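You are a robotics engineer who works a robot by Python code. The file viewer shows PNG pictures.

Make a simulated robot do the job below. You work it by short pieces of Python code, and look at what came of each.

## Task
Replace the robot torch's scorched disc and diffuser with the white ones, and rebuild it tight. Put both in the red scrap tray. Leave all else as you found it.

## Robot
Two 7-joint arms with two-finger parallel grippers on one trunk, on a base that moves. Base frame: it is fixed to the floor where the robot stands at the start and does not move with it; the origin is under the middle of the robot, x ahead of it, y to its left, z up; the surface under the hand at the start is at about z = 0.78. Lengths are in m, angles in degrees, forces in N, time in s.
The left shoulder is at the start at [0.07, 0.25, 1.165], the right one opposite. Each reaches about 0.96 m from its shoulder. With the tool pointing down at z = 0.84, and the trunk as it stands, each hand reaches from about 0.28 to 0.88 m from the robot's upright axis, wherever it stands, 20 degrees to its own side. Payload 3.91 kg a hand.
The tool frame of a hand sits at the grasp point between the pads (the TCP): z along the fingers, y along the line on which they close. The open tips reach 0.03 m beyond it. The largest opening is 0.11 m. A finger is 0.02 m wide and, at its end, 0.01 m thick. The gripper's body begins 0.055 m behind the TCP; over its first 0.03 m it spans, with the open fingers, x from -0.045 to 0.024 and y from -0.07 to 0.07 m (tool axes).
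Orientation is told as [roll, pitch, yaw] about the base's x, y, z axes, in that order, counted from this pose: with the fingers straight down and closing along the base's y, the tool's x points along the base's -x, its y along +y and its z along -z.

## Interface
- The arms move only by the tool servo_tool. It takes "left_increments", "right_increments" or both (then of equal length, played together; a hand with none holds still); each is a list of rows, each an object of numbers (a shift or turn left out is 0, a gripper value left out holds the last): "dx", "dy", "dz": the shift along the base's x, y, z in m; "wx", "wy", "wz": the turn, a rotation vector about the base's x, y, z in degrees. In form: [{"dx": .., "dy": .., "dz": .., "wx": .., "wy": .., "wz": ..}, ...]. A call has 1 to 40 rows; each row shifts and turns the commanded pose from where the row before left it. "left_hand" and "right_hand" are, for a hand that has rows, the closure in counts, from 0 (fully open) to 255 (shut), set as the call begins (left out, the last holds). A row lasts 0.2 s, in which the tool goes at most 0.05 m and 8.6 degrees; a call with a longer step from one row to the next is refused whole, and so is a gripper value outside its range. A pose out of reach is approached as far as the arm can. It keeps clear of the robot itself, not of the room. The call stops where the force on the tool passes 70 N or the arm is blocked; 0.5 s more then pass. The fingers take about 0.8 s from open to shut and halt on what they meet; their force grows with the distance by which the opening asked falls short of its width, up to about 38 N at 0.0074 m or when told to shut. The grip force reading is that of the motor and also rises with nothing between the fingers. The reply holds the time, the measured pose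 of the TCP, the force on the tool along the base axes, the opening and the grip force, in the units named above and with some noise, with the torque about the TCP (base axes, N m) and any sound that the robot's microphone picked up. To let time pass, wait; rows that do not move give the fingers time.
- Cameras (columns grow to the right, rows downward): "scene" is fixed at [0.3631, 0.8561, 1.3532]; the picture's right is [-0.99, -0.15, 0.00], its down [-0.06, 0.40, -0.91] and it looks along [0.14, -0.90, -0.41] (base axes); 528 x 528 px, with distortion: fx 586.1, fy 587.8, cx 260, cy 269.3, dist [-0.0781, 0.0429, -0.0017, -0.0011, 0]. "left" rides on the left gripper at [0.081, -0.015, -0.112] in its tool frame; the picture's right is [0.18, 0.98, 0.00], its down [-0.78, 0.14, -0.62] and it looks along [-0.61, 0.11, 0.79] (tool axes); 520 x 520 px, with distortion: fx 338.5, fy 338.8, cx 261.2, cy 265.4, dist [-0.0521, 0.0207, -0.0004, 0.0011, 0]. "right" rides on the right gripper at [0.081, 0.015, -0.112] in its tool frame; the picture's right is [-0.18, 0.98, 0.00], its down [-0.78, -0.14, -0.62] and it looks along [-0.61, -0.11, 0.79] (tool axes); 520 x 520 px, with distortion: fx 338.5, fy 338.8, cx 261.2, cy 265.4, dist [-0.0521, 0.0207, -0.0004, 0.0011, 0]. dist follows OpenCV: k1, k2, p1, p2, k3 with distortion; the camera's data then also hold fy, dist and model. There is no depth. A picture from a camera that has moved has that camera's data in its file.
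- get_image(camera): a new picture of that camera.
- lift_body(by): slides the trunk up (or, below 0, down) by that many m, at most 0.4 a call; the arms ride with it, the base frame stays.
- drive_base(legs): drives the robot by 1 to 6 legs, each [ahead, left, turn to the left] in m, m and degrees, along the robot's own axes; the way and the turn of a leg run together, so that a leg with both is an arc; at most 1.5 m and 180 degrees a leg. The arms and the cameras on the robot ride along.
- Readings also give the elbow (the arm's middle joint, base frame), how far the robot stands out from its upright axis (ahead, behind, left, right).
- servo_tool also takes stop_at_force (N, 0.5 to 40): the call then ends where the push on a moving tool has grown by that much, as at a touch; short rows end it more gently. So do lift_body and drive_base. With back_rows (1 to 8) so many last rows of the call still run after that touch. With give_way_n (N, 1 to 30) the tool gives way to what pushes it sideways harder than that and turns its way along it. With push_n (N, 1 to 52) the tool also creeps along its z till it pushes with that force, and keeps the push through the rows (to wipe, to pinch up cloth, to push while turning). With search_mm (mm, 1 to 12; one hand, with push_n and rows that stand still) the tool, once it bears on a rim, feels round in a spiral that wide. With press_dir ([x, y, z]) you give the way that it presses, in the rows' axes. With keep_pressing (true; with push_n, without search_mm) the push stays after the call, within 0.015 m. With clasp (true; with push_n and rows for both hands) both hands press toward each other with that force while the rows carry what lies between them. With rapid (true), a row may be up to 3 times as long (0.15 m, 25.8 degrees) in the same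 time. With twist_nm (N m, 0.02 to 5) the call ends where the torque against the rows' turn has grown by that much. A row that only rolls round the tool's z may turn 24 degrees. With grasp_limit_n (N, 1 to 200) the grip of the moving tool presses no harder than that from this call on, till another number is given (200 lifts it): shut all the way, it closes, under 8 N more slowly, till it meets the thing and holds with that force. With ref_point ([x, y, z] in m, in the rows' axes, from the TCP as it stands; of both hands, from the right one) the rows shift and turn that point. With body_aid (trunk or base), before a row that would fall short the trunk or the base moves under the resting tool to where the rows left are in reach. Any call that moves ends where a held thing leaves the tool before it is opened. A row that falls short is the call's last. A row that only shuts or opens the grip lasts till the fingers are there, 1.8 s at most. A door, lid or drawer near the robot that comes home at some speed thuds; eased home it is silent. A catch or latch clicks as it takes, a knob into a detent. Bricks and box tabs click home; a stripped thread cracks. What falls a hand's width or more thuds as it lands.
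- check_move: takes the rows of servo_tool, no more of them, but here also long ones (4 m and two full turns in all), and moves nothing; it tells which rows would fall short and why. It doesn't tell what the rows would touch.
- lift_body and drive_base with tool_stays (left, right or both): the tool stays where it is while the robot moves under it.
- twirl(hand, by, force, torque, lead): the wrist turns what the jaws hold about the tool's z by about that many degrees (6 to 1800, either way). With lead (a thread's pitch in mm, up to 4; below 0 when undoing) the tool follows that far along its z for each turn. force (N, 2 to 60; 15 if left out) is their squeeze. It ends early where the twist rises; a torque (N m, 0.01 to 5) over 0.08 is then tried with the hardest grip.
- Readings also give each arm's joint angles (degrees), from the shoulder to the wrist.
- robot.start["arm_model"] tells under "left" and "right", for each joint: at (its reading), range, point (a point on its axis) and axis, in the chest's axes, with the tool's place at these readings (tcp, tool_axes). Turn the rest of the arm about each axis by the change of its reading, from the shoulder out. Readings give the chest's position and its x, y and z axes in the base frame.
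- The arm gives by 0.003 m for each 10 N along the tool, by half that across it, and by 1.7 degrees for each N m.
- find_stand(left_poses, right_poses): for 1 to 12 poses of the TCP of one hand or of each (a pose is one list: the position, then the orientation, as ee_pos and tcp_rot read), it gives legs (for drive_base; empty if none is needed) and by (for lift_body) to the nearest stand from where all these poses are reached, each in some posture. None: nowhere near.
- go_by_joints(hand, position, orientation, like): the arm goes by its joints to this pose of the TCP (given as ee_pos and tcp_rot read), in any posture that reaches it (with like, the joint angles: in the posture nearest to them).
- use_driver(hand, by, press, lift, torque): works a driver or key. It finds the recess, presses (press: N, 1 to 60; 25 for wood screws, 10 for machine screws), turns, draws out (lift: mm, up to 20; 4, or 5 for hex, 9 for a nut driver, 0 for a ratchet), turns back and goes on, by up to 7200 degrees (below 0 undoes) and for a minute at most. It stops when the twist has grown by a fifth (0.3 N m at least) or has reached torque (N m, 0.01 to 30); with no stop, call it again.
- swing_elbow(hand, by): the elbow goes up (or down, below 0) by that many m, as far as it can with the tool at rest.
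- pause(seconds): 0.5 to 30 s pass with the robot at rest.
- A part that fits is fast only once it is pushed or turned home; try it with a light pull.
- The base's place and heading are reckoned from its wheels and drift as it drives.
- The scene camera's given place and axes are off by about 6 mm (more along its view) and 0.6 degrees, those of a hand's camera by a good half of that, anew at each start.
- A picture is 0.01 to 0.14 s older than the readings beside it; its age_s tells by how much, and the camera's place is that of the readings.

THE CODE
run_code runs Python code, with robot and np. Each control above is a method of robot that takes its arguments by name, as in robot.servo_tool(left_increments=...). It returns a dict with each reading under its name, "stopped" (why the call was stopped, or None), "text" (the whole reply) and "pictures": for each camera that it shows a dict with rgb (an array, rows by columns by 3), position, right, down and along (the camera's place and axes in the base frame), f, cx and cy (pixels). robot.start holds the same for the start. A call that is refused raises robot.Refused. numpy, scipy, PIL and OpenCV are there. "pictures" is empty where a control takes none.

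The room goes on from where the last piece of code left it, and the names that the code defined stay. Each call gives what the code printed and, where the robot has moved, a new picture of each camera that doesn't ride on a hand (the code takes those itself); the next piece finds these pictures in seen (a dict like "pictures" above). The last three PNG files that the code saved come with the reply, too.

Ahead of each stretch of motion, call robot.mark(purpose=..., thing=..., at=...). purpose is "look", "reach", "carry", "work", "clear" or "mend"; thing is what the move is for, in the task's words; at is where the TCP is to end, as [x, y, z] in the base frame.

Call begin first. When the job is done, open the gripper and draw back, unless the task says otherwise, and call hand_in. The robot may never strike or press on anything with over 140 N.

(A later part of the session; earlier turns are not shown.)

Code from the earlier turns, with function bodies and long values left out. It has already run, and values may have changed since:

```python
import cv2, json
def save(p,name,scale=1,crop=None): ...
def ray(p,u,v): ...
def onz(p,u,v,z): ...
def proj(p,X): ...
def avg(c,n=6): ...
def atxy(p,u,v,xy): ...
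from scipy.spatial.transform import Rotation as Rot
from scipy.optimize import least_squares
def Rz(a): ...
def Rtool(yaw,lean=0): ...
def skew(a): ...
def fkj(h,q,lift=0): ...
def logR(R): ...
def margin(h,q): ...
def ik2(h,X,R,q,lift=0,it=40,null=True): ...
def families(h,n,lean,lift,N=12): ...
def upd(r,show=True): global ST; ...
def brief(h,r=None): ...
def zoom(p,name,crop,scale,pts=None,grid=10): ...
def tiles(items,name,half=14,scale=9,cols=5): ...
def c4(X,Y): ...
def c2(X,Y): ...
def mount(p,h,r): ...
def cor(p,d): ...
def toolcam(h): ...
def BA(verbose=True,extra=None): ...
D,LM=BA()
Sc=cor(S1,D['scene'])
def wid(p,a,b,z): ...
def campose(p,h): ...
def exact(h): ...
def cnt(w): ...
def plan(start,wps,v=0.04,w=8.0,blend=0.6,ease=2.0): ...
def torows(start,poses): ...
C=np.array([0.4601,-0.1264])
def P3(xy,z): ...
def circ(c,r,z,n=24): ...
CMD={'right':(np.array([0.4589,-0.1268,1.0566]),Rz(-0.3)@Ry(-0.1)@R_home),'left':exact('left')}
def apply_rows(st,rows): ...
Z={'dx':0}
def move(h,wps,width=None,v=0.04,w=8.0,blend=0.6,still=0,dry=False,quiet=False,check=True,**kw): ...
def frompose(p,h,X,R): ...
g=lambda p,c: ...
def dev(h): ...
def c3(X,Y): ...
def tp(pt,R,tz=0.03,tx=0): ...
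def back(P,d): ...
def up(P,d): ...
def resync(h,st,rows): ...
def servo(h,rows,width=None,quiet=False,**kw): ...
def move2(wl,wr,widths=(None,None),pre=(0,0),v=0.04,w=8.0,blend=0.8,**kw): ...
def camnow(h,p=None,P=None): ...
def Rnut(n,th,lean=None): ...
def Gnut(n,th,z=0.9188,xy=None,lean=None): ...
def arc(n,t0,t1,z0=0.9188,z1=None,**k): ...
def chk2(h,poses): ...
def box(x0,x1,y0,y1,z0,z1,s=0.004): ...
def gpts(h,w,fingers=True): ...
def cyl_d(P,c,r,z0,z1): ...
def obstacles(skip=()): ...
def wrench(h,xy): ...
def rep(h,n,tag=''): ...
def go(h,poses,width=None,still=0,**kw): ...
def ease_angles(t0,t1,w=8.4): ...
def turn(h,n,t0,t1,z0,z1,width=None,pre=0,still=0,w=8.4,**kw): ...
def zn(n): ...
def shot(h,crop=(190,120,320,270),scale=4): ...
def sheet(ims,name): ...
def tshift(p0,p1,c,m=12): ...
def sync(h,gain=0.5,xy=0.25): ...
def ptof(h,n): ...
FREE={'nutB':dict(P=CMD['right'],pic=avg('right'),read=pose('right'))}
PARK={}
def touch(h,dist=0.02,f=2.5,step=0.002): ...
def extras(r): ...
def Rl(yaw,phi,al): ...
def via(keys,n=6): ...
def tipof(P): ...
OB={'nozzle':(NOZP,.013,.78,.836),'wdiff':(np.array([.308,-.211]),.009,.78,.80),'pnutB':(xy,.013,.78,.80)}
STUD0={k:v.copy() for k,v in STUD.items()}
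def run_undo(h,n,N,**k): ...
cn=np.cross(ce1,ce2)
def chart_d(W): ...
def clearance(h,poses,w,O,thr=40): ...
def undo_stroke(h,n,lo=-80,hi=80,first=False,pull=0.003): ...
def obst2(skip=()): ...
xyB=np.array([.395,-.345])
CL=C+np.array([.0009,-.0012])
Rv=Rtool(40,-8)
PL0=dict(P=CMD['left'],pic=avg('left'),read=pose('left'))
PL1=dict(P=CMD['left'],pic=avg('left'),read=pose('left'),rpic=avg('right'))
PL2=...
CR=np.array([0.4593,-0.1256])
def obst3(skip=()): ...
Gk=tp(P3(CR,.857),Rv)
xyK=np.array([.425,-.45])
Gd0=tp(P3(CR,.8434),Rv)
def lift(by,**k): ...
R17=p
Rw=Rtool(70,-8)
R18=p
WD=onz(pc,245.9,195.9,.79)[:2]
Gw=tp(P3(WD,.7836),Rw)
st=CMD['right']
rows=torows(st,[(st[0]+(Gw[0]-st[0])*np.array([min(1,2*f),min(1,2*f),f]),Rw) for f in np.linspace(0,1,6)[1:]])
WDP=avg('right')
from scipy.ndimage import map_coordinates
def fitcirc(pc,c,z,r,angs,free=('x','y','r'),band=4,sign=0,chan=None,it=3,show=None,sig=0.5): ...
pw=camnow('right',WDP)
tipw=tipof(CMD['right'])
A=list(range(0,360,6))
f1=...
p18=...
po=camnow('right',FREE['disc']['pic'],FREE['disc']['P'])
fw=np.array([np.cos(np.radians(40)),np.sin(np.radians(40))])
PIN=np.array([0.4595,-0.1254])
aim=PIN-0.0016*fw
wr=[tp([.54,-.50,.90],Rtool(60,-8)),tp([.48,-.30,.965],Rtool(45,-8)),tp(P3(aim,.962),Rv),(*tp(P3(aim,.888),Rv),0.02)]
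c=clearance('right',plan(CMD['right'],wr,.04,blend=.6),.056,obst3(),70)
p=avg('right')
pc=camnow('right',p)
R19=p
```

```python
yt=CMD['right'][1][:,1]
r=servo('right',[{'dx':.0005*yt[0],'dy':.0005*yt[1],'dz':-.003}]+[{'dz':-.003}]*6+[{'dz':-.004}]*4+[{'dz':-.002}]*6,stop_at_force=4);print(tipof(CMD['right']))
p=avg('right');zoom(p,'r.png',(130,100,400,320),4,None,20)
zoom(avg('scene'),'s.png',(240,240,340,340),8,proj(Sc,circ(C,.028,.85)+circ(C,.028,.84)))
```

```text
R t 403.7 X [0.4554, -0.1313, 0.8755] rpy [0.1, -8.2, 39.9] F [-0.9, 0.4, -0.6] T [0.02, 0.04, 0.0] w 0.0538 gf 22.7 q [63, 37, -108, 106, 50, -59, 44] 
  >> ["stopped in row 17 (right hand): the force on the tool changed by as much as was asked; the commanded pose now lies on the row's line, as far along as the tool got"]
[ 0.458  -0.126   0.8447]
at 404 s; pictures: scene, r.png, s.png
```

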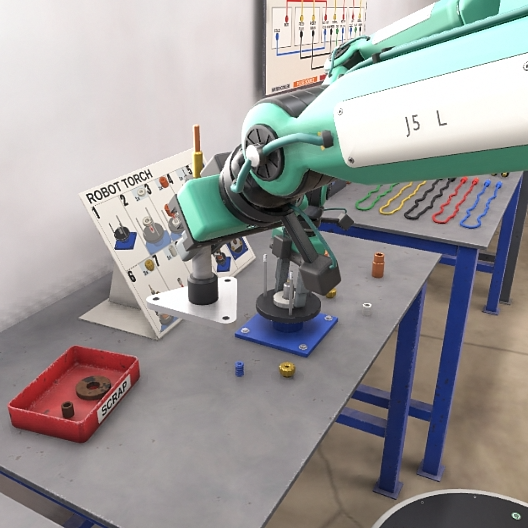

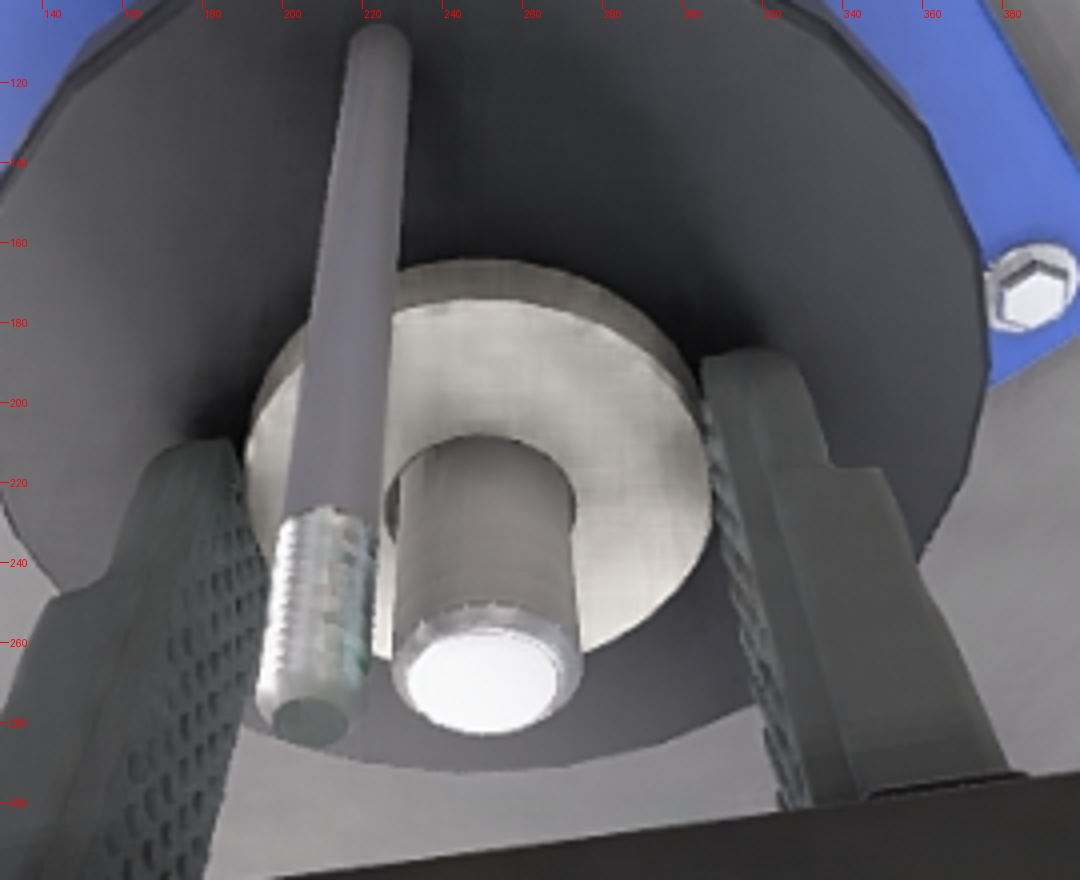

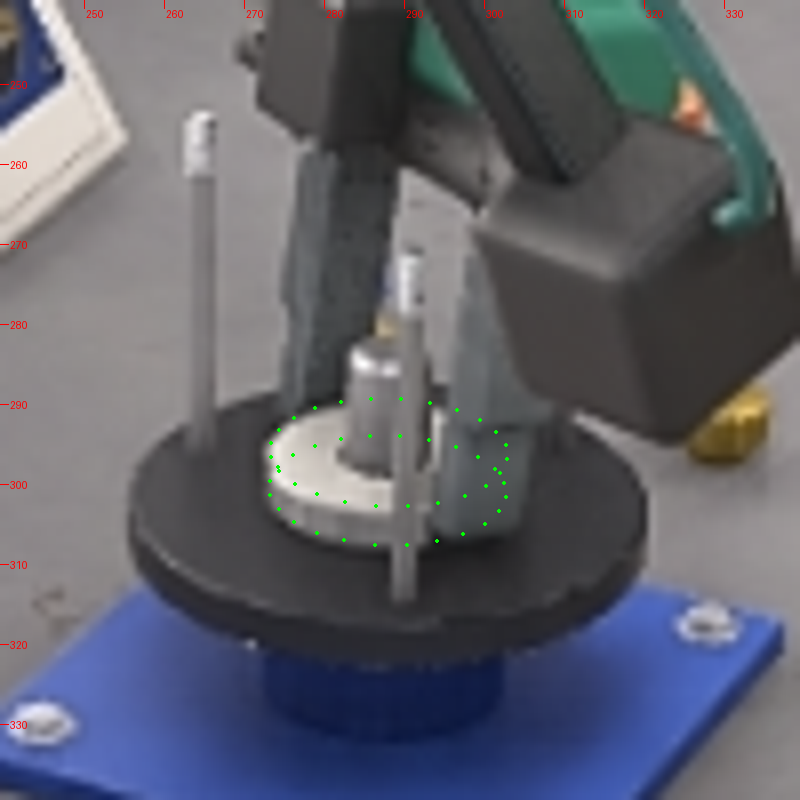

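```python
robot.mark(purpose='reach',thing='orange block of the torch',at=PARK['block']['P'][0].tolist())
wr=[(*up(CMD['right'],0.02),0.015),(*up(CMD['right'],0.105),0.03),tp([.44,-.30,.95],Rv),tp(P3(xyK,.88),Rv),(*tp(P3(xyK,.83),Rv),0.025)]
pl=plan(CMD['right'],wr,.045,blend=0.6);print(clearance('right',pl,.07,obst3()))
servo('right',[Z]*2+torows(CMD['right'],pl),width=0.07);dev('right')
p=avg('right');pc=camnow('right',p)
print(fitcirc(pc,xyK,.8105,.028,A,free=('x','y','r'),chan=(1,0,-1),sign=-1))
zoom(p,'r.png',(130,50,400,320),4,proj(pc,circ(xyK,.028,.8105)),20)
```

```text
{'flange': 7.0, 'studA': 13.5, 'studB': 10.2, 'studC': 13.5, 'pblock': 19.5}
R t 408.5 X [0.423, -0.454, 0.859] rpy [0.1, -8.1, 39.9] F [0.5, 0.6, 0.0] T [0.01, -0.02, 0.02] w 0.0695 gf 0.1 q [64, 72, -114, 101, 67, -37, 1] 
   cmd [ 0.4218 -0.4527  0.8597] [ 0. -8. 40.] read-cmd [ 1.2 -1.3 -0.7] cam-cmd [ 1.  -0.7 -0. ] rot [ 0.14 -0.01 -0.09] [ 0.23 -0.18  0.01]
(array([ 0.4246, -0.4489,  0.8105,  0.0281]), 0.11)
at 409 s; pictures: scene, r.png
```

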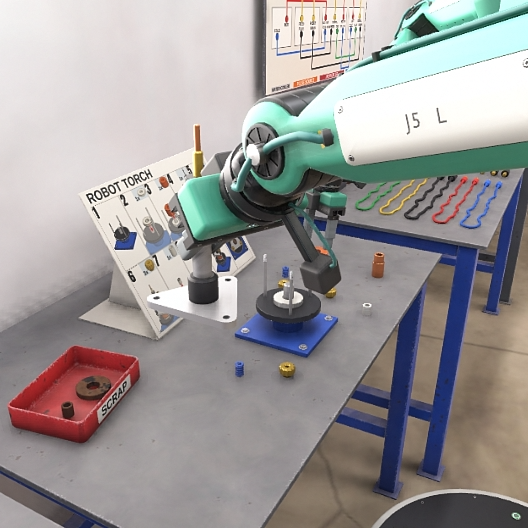

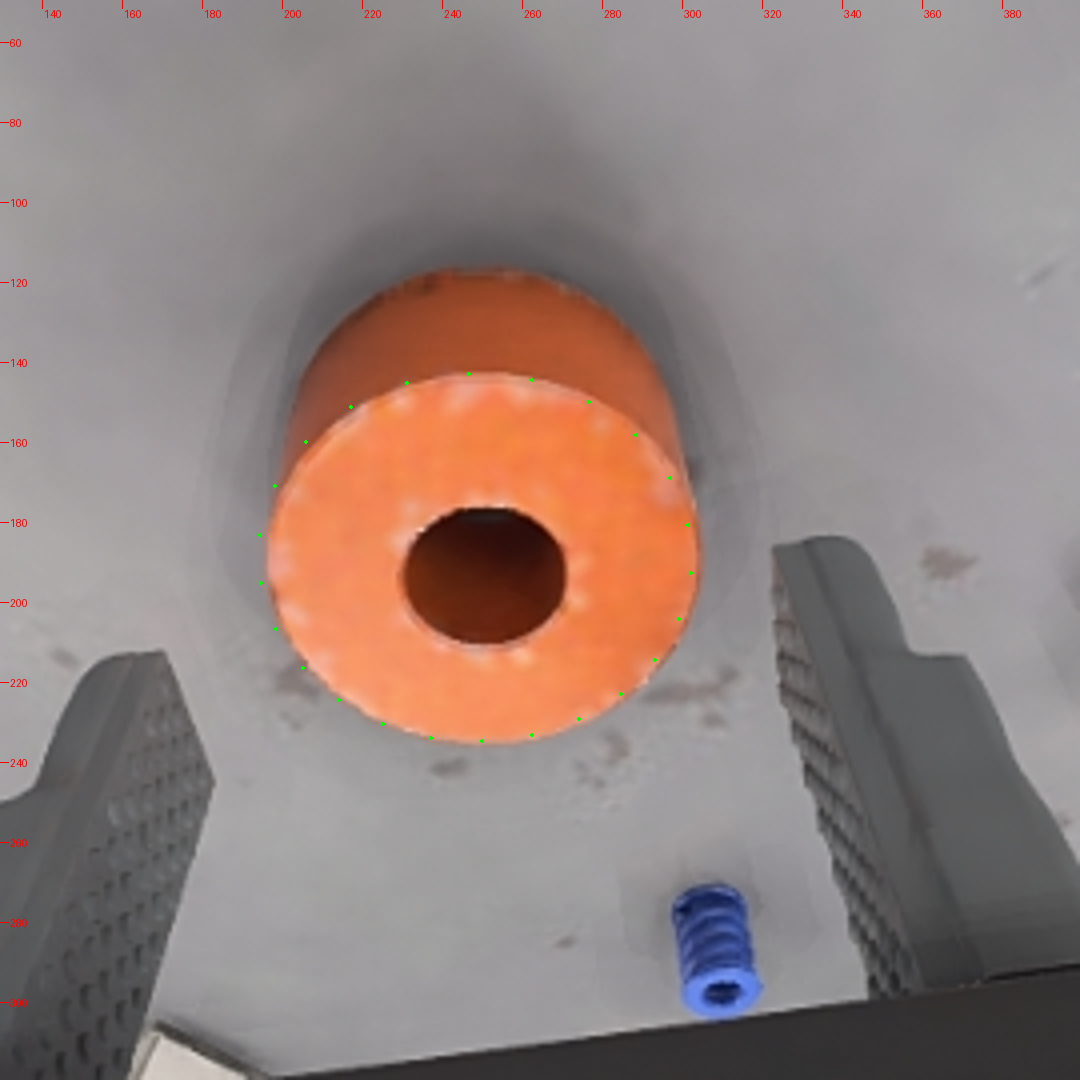

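```python
CMD['right']=(CMD['right'][0]+np.array([.0006,-.0009,0]),CMD['right'][1])
move('right',[tp(P3([.4252,-.4498],.7872),Rv)],v=0.018)
servo('right',[Z]*4,width=0,grasp_limit_n=25)
p=avg('right');sh=tshift(PARK['block']['pic'],p,(215,225,285,280));print('in-hand shift',sh)
assert np.abs(sh[:2]).max()<3
robot.mark(purpose='carry',thing='orange block of the torch',at=Gk[0].tolist())
wr=[(*up(CMD['right'],0.04),0.02),tp([.44,-.32,.955],Rv),tp(P3(CR,.965),Rv),(*tp(P3(CR,.891),Rv),0.02)]
move('right',wr,v=0.04,blend=.6)
p=avg('right');pc=camnow('right',p)
print('vs disc hover: stud',tshift(R19,p,(208,135,232,162)),'bolt',tshift(R19,p,(356,126,384,150)))
zoom(p,'r.png',(130,0,400,320),4,proj(pc,circ(CR,.008,.877)+circ(STUD0['B']+[-.0008,.0008],.002,.927,8)+[LM['b2']+[-.0008,.0008,0],LM['b4']+[-.0008,.0008,0]]),20)
```

```text
R t 409.8 X [0.4225, -0.4523, 0.8169] rpy [0.1, -8.1, 39.9] F [-1.1, 0.3, 0.5] T [0.0, 0.0, 0.02] w 0.0695 gf 0.0 q [59, 67, -114, 95, 65, -32, 2] 
   cmd [ 0.422  -0.4525  0.8169] [ 0. -8. 40.] read-cmd [ 0.5  0.2 -0. ] cam-cmd [1.4 0.7 0.2] rot [ 0.14 -0.01 -0.09] [ 0.26 -0.06 -0.04]
R t 411.4 X [0.4226, -0.4531, 0.8168] rpy [0.0, -8.4, 39.8] F [0.3, -0.4, -0.6] T [0.02, 0.0, 0.0] w 0.0557 gf 22.4 q [59, 68, -114, 95, 65, -32, 2] 
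in-hand shift [ 0.14 -1.    1.  ]
R t 416.2 X [0.456, -0.1279, 0.9213] rpy [0.0, -8.4, 39.8] F [-0.9, 0.4, -1.9] T [0.01, 0.0, -0.01] w 0.0557 gf 22.5 q [67, 38, -107, 112, 53, -63, 45] 
   cmd [ 0.4561 -0.1283  0.9207] [ 0. -8. 40.] read-cmd [-0.1  0.4  0.6] cam-cmd [-0.7 -0.6  0.5] rot [ 0.26 -0.31 -0.2 ] [ 0.21 -0.39 -0.  ]
vs disc hover: stud [-12.     3.81   0.6 ] bolt [-3.05 -3.3   0.96]
at 416 s; pictures: scene, r.png
```

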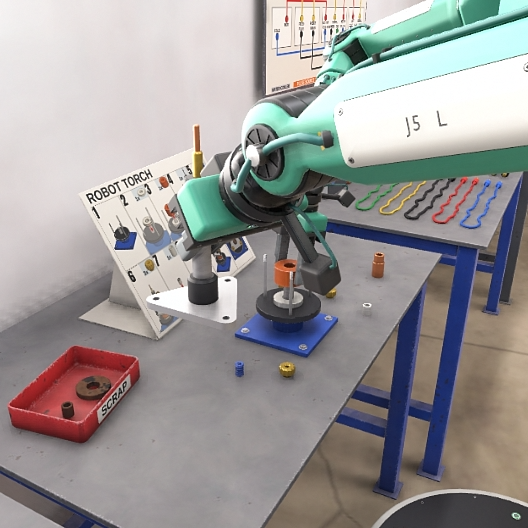

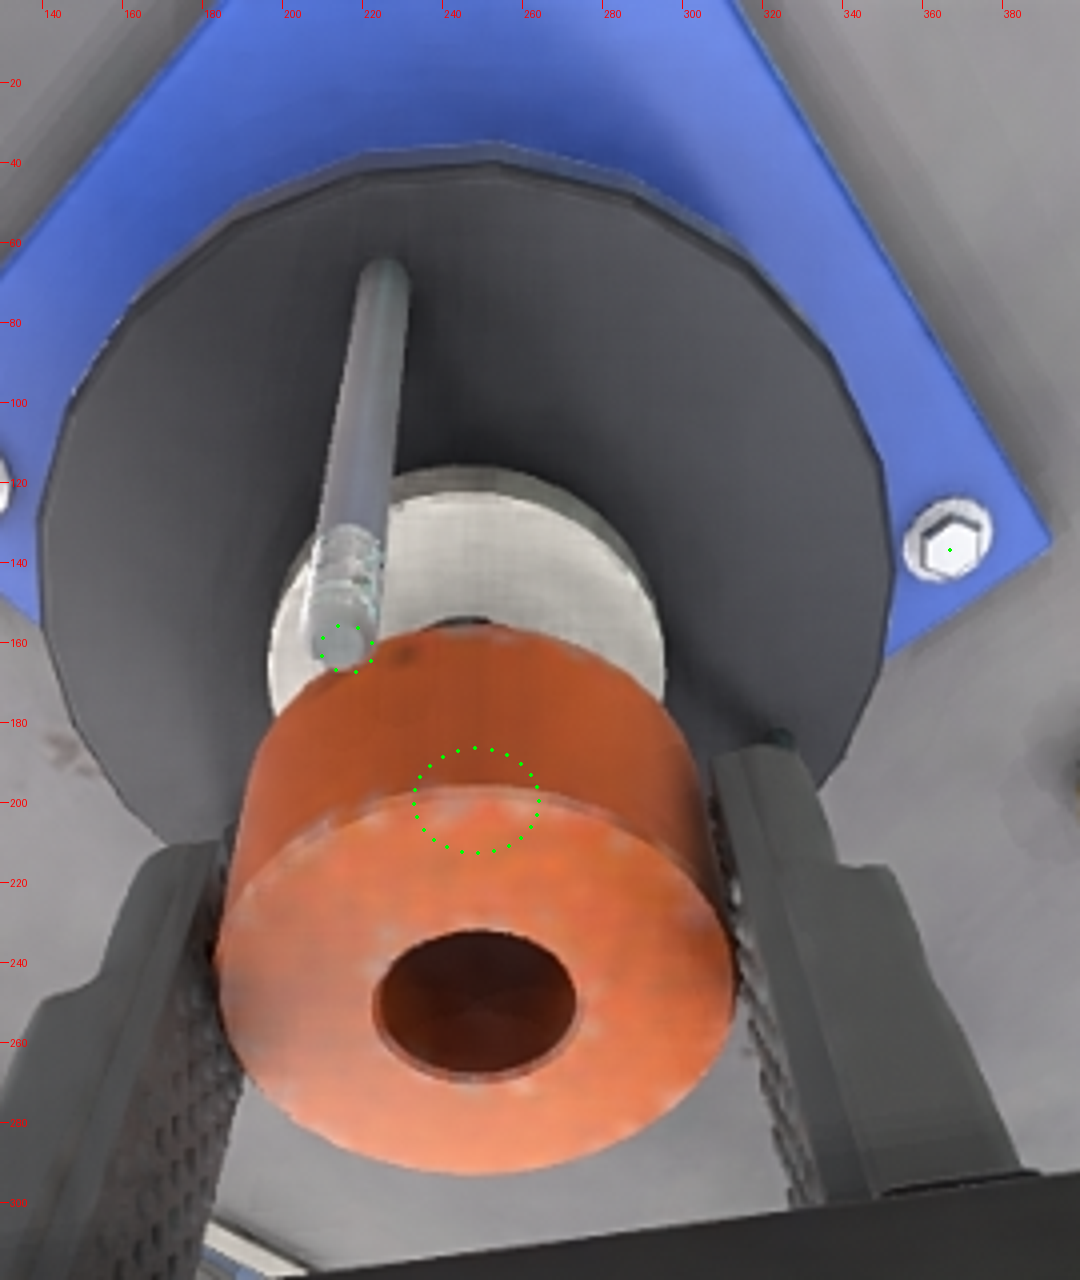

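```python
yt=CMD['right'][1][:,1]
r=servo('right',[{'dx':-.0004*yt[0],'dy':-.0004*yt[1],'dz':-.003}]+[{'dz':-.003}]*5+[{'dz':-.004}]*3+[{'dz':-.002}]*5,stop_at_force=4.5);print(tipof(CMD['right']))
p=avg('right');sheet([zoom(FREE['block']['pic'],None,(160,100,400,320),3,None,20),zoom(p,None,(160,100,400,320),3,None,20)],'r.png')
print(tshift(FREE['block']['pic'],p,(368,146,396,174)),tshift(FREE['block']['pic'],p,(228,228,276,272)))
```

```text
R t 419.3 X [0.4562, -0.1282, 0.8872] rpy [0.1, -8.4, 39.8] F [-0.7, 0.3, 0.0] T [0.01, 0.03, -0.02] w 0.0557 gf 22.2 q [64, 37, -108, 108, 51, -61, 44] 
  >> ["stopped in row 13 (right hand): the force on the tool changed by as much as was asked; the commanded pose now lies on the row's line, as far along as the tool got"]
[ 0.4596 -0.1259  0.8572]
[ 0.1  -1.75  0.98] [ 0.27 -1.64  0.98]
at 419 s; pictures: scene, r.png
```

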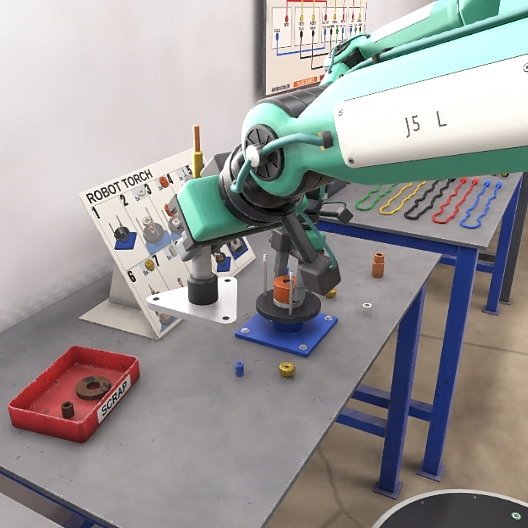

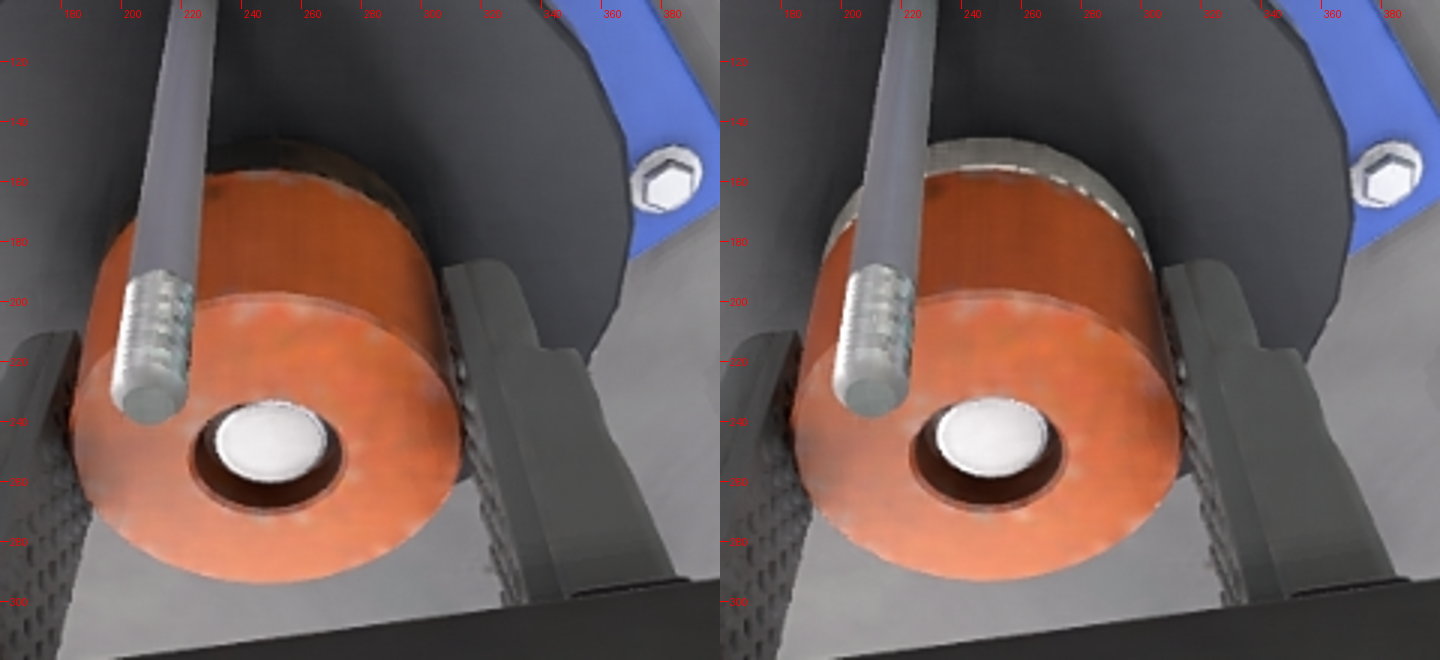

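```python
PsB=PARK['sprB']['P'];HsB=up(PsB,0.045)
P=up(CMD['right'],0.09)
wr=[(*up(CMD['right'],0.03),0.015),(*P,0.03)]+via([(tipof(P),40,-140,8),([.42,-.25,.95],0,-120,14),([.40,-.33,.89],-60,-95,27),(tipof(HsB),-85,-85,32)])
wl=[(np.array([.47,.05,1.10]),Rz(8)@PL2['P'][1]),up(PL2['P'],0.035),(*PL2['P'],0.012)]
del OB['pblock']
print(clearance('right',plan(CMD['right'],wr),.07,obst3(),60))
robot.mark(purpose='carry',thing='neck plate of the torch',at=PL0['P'][0].tolist())
move2(wl,wr,widths=(None,0.07),pre=(12,2),v=0.035)
p=avg('left');s=avg('scene');L20=p
sheet([zoom(PL2['pic'],None,(130,0,400,220),3,None,20),zoom(p,None,(130,0,400,220),3,None,20)],'l.png')
sheet([zoom(PL2['spic'],None,(250,225,330,325),8),zoom(s,None,(250,225,330,325),8)],'s.png')
save(avg('right'),'r.png',2)
```

```text
{'flange': 19.4, 'studA': 12.2, 'studB': 17.7, 'studC': 12.2, 'nozzle': 58.2, 'psprA': 51.6, 'psprB': 37.6, 'table': 49.6}
L t 426.7 X [0.4569, -0.1148, 1.0157] rpy [0.3, -49.7, -75.4] F [0.2, 0.7, -5.3] T [0.02, -0.01, 0.03] w 0.0191 gf 38.0 q [67, 23, -104, 109, 35, -31, 34] 
   cmd [ 0.457  -0.1168  1.0136] [  0.5 -50.1 -75.3] read-cmd [-0.1  2.   2.1] cam-cmd [1.2 2.7 2.8] rot [ 0.34  0.19 -0.17] [ 0.32  0.11 -0.1 ]
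R t 426.7 X [0.3955, -0.3577, 0.8588] rpy [-0.3, 31.9, -85.4] F [0.2, -1.4, -0.2] T [-0.01, 0.0, 0.01] w 0.0694 gf 0.0 q [48, 70, -97, 99, 108, -37, 92] 
   cmd [ 0.3962 -0.3583  0.8603] [ -0.  32. -85.] read-cmd [-0.7  0.6 -1.5] cam-cmd [-0.2 -0.4 -1. ] rot [-0.12  0.25 -0.24] [-0.17  0.15 -0.18]
at 427 s; pictures: scene, l.png, s.png, r.png
```

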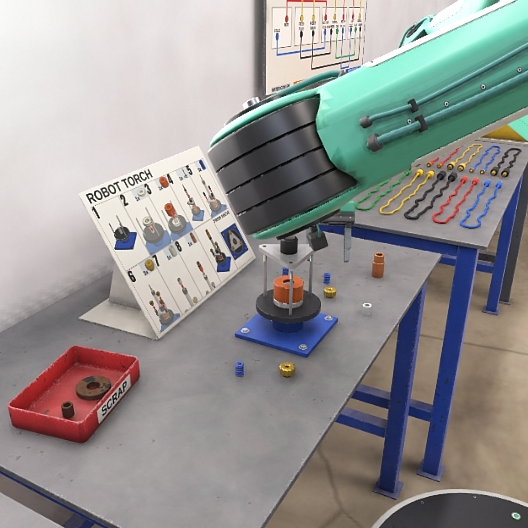

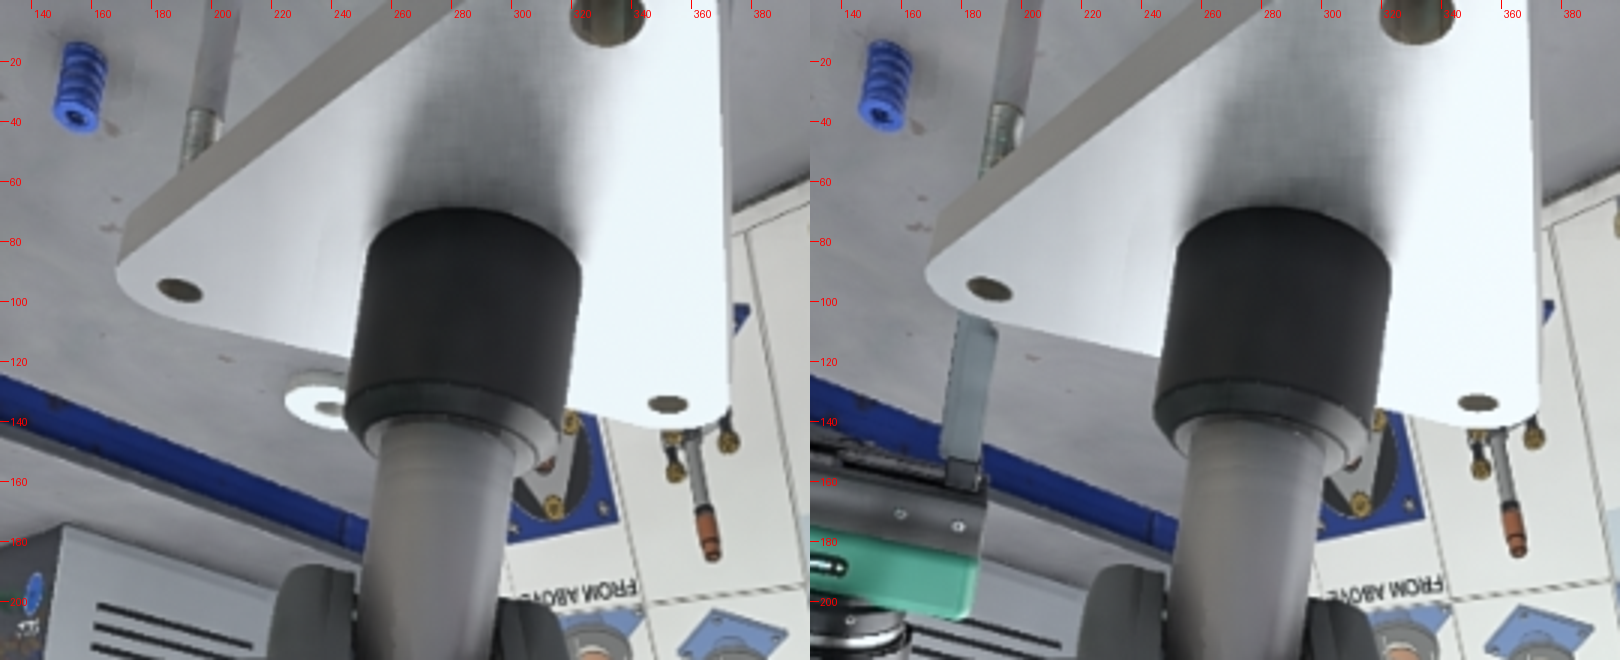

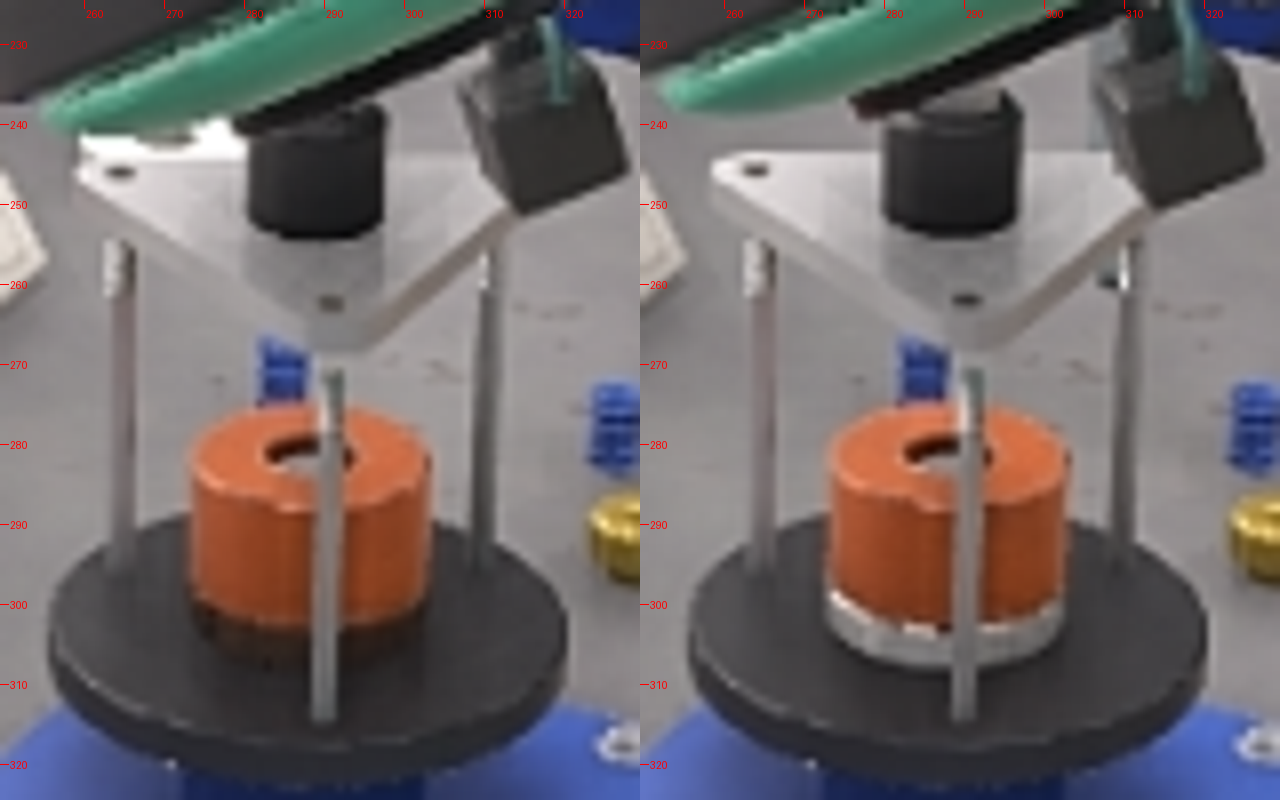

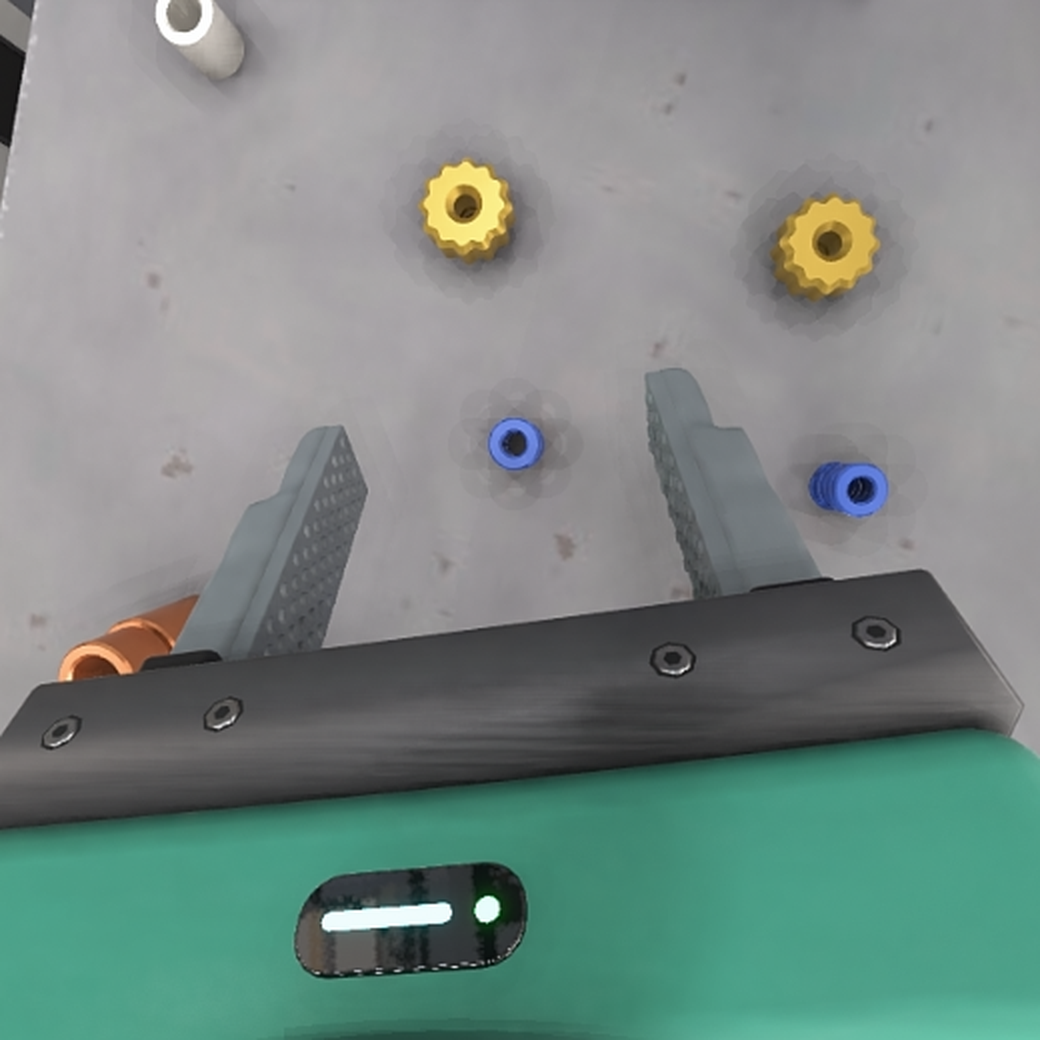

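```python
ref=camnow('left',PL2['pic'],PL2['P'])
def onchart(pc,u,v):
    o,d=ray(pc,u,v);return o+d*((LM['ch1']-o)@cn)/(d@cn)
feats=[((188,26,210,48),atxy(ref,198,37,STUD0['B'])),((146,12,168,46),P3(xyB,.792)),((300,158,338,182),onchart(ref,319,170)),((348,146,378,190),onchart(ref,363,168)),((302,190,345,208),onchart(ref,323,199)),
((385,60,440,110),onchart(ref,412,85)),((420,120,500,200),onchart(ref,460,160)),((440,30,500,90),onchart(ref,470,60)),((20,20,90,90),onz(ref,55,55,.78)),((200,112,222,126),onz(ref,211,119,.78))]
ob=[]
for c,X in feats:
    sh=tshift(PL2['pic'],L20,c,8);print(c,X.round(3),sh)
    if sh[2]>.85: ob.append((X,sh[:2]))
print('plate in hand',tshift(PL2['pic'],L20,(178,88,204,102),6),tshift(PL2['pic'],L20,(340,127,364,140),6),tshift(PL2['pic'],L20,(255,60,315,85),6))
ctr=P3(CL,.933)
def moved(x):
    Rr=Rot.from_rotvec(x[3:]).as_matrix();return (ctr+Rr@(PL2['P'][0]-ctr)+x[:3],Rr@PL2['P'][1])
def f(x):
    pc=camnow('left',L20,moved(x));return np.r_[np.ravel([(proj(pc,X)[0]-proj(ref,X)[0]-sh)/.15 for X,sh in ob]),x[:3]/.002,x[3:]/.005]
so=least_squares(f,np.zeros(6),x_scale=1e-3);print(so.x[:3]*1e3,np.degrees(so.x[3:]),np.sqrt(np.diag(np.linalg.inv(so.jac.T@so.jac)))[:3]*1e3,(so.fun*.15).round(1))
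print('scene',tshift(PL2['spic'],s,(279,244,300,268),4))
save(PL2['pic'],'l.png',2)
```

```text
(188, 26, 210, 48) [ 0.422 -0.159  0.912] [-2.78 -0.51  0.89]
(146, 12, 168, 46) [ 0.395 -0.345  0.792] [-1.38 -0.22  0.93]
(300, 158, 338, 182) [ 0.634 -0.408  0.866] [-1.04 -0.99  0.98]
(348, 146, 378, 190) [ 0.658 -0.341  0.873] [-1.36 -1.13  0.96]
(302, 190, 345, 208) [ 0.652 -0.419  0.901] [-1.1  -1.02  0.95]
(385, 60, 440, 110) [ 0.645 -0.257  0.811] [-2.07 -1.62  0.98]
(420, 120, 500, 200) [ 0.696 -0.234  0.883] [-1.89 -2.05  0.98]
(440, 30, 500, 90) [ 0.66  -0.204  0.808] [-2.6  -1.8   0.98]
(20, 20, 90, 90) [ 0.277 -0.485  0.78 ] [-1.06  0.06  0.98]
(200, 112, 222, 126) [ 0.495 -0.541  0.78 ] [ 0.22 -0.3   0.95]
plate in hand [-0.02 -0.21  0.99] [ 0.04 -0.41  0.95] [-0.03 -0.4   0.99]
[1.2118 1.7376 1.1436] [ 0.0063 -0.2019 -0.0875] [0.0785 0.1153 0.1008] [-0.1 -0.1 -0.   0.1  0.  -0.1  0.1 -0.2  0.2 -0.1  0.1  0.2 -0.   0.2
  0.1  0.1  0.4  0.2 -1.  -0.2  0.1  0.1  0.1  0.  -0.1 -0. ]
scene [-0.65 -0.41  0.96]
at 427 s; pictures: l.png
```

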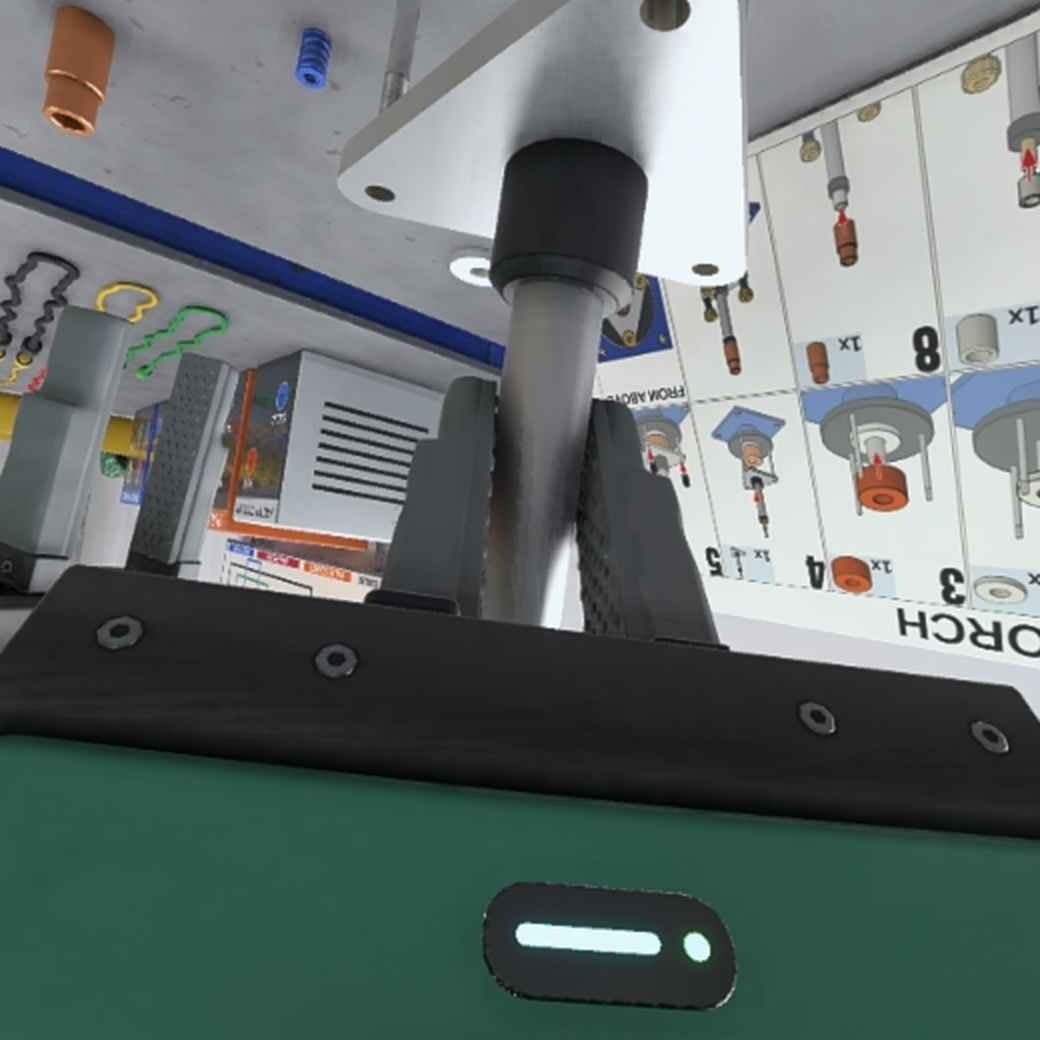

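```python
x=so.x.copy();x[:3]=[.00115,.00162,.0011]
CMD['left']=moved(x)
go('left',[up(PL2['P'],-0.002)],still=1)
p=avg('left');L21=p
ob=[]
for c,X in feats[:-1]:
    sh=tshift(PL2['pic'],p,c,8)
    if sh[2]>.85: ob.append((X,sh[:2]))
so=least_squares(f,np.zeros(6),x_scale=1e-3);print(so.x[:3]*1e3,np.degrees(so.x[3:]))
if np.abs(so.x[:2]).max()<.0007:
    r=servo('left',[{'dz':-.002}]*7,stop_at_force=6);dev('left')
    p=avg('left')
    sheet([zoom(PL1['pic'],None,(130,0,400,220),3,None,20),zoom(p,None,(130,0,400,220),3,None,20)],'l.png')
```

```text
[-0.6243 -0.3644 -2.0544] [ 0.1525  0.3714 -0.0025]
L t 429.1 X [0.4571, -0.1153, 0.9981] rpy [-0.5, -49.4, -74.8] F [0.5, 0.3, -5.4] T [0.04, 0.0, -0.01] w 0.0191 gf 37.9 q [65, 22, -104, 107, 35, -30, 34] 
   cmd [ 0.457  -0.1168  0.9976] [  0.5 -50.1 -75.3] read-cmd [0.1 1.5 0.5] cam-cmd [-0.8  1.1  1.4] rot [ 0.5   0.77 -0.18] [ 0.33  0.74 -0.23]
at 429 s; pictures: scene, l.png
```

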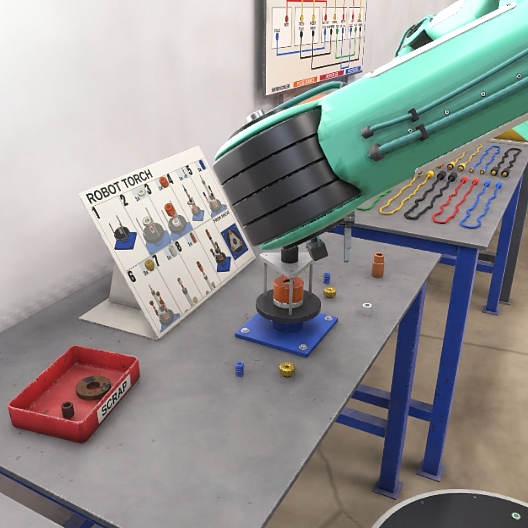

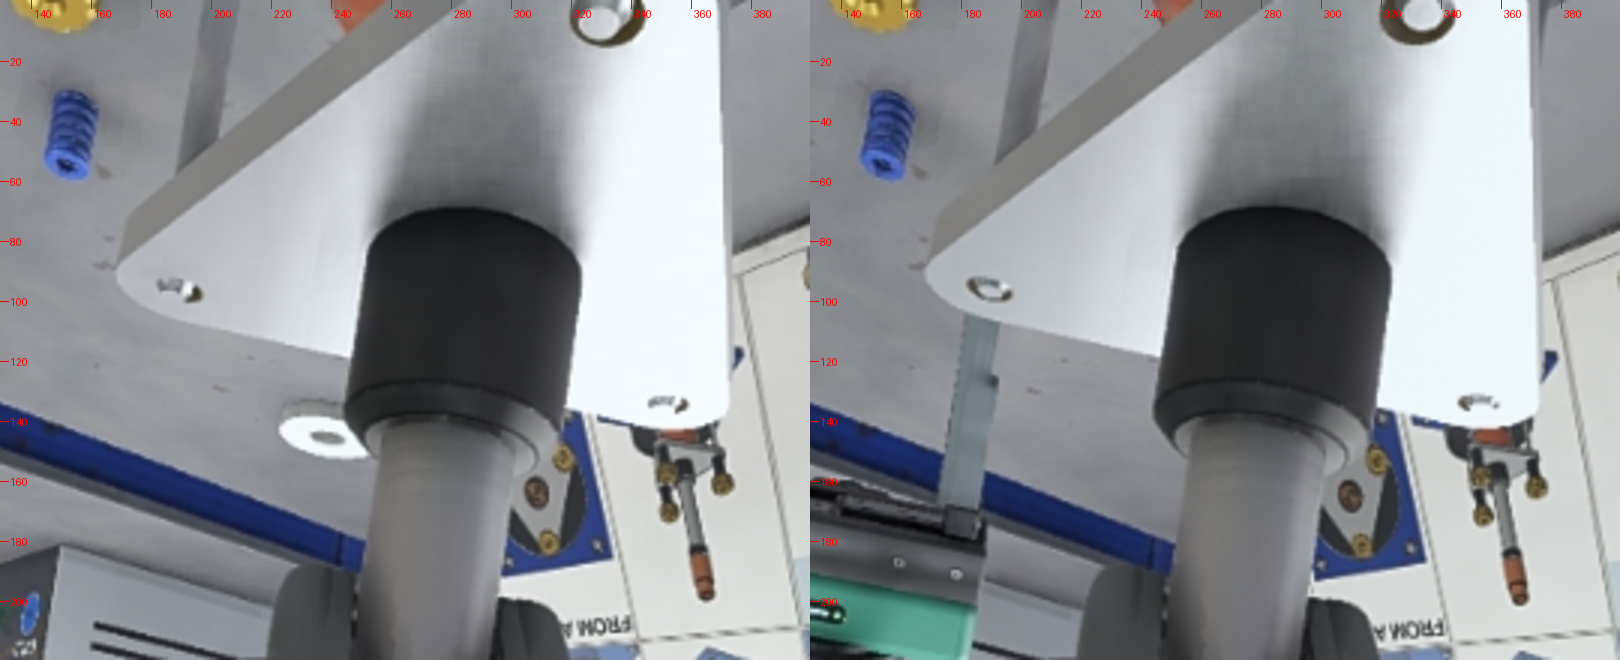

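```python
r=servo('left',[{'dz':-.004,'wy':-.1,'wx':-.06,'dx':-.0001}]*3+[{'dz':-.004}]*4+[{'dz':-.002}]*8,stop_at_force=8);dev('left')
print(PL0['P'][0],PL0['read'][0])
p=avg('left')
sheet([zoom(PL0['pic'],None,(130,0,400,220),3,None,20),zoom(p,None,(130,0,400,220),3,None,20)],'l.png')
```

```text
L t 430.3 X [0.4566, -0.1156, 0.9939] rpy [-0.1, -49.8, -75.1] F [0.4, 1.2, -2.6] T [0.01, -0.02, -0.03] w 0.0191 gf 38.2 q [64, 22, -104, 107, 34, -30, 34] 
  >> ["stopped in row 4 (left hand): the force on the tool changed by as much as was asked; the commanded pose now lies on the row's line, as far along as the tool got"]
   cmd [ 0.4569 -0.1168  0.994 ] [  0.6 -50.2 -75.4] read-cmd [-0.3  1.2 -0.1] cam-cmd [ 1.   1.3 -0.2] rot [ 0.23  0.5  -0.18] [ 0.21  0.4  -0.23]
[ 0.457  -0.1168  0.9616] [ 0.4564 -0.1148  0.9618]
at 430 s; pictures: scene, l.png
```

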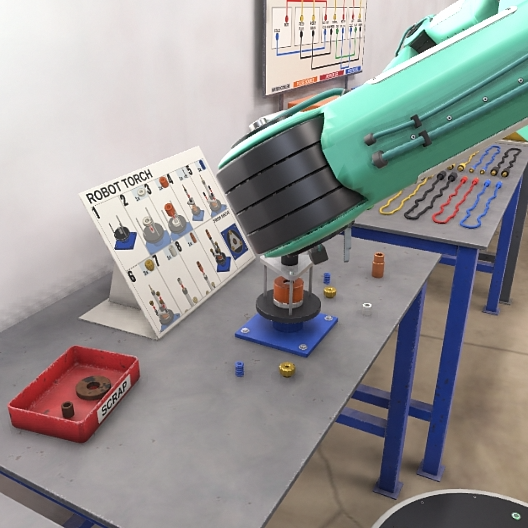

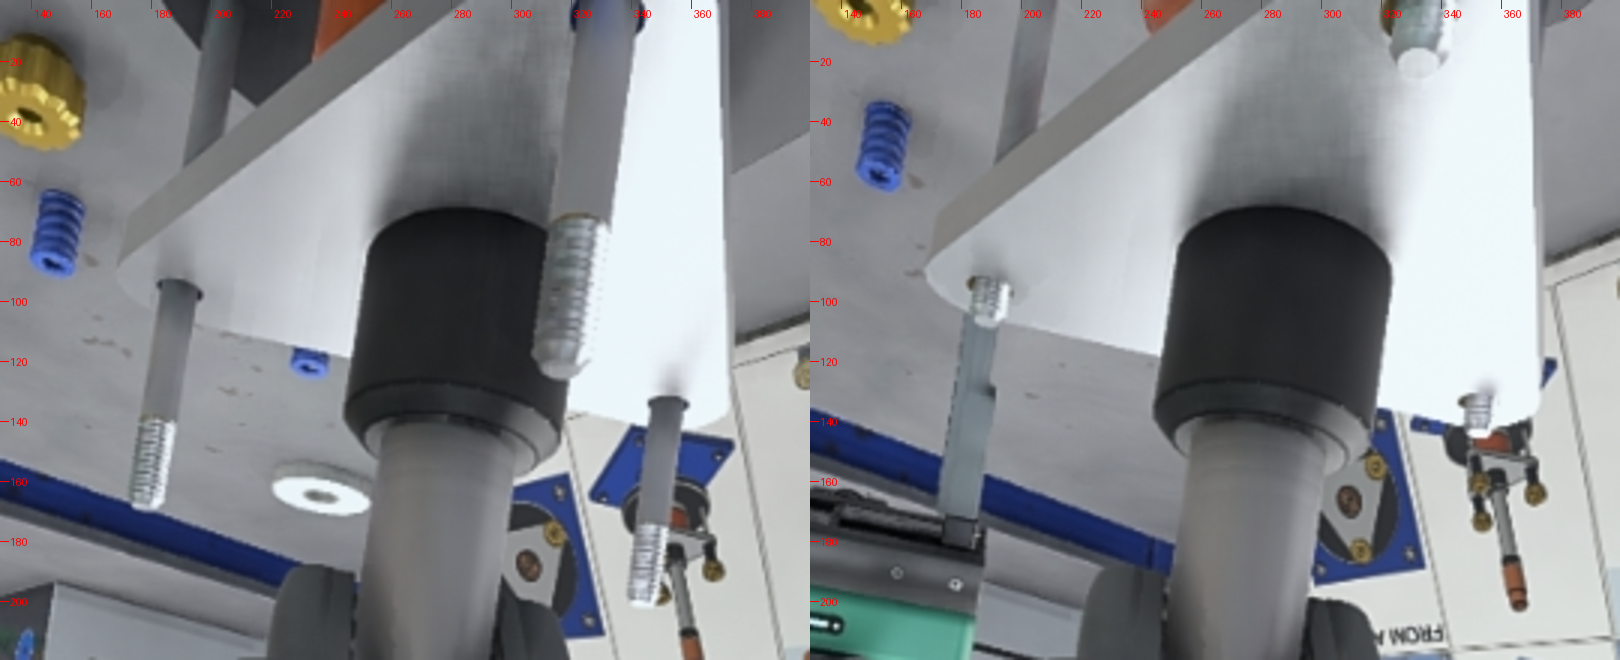

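```python
r=servo('left',[{'dx':.00055,'dy':.00035,'dz':.0005}]+[{'dz':-.002}]*3+[{'dz':-.004}]*5+[{'dz':-.002}]*6,stop_at_force=8);dev('left')
p=avg('left')
sheet([zoom(PL0['pic'],None,(130,0,400,220),3,None,20),zoom(p,None,(130,0,400,220),3,None,20)],'l.png')
```

```text
L t 431.7 X [0.4567, -0.1156, 0.9939] rpy [-0.1, -49.8, -75.1] F [1.0, -0.9, -3.4] T [0.02, -0.04, -0.01] w 0.0191 gf 37.7 q [64, 22, -104, 107, 34, -30, 33] 
  >> ["stopped in row 5 (left hand): the force on the tool changed by as much as was asked; the commanded pose now lies on the row's line, as far along as the tool got"]
   cmd [ 0.4574 -0.1165  0.9939] [  0.6 -50.2 -75.4] read-cmd [-0.7  0.9  0. ] cam-cmd [ 0.6  1.  -0. ] rot [ 0.23  0.5  -0.18] [ 0.18  0.39 -0.22]
at 432 s; pictures: scene, l.png
```

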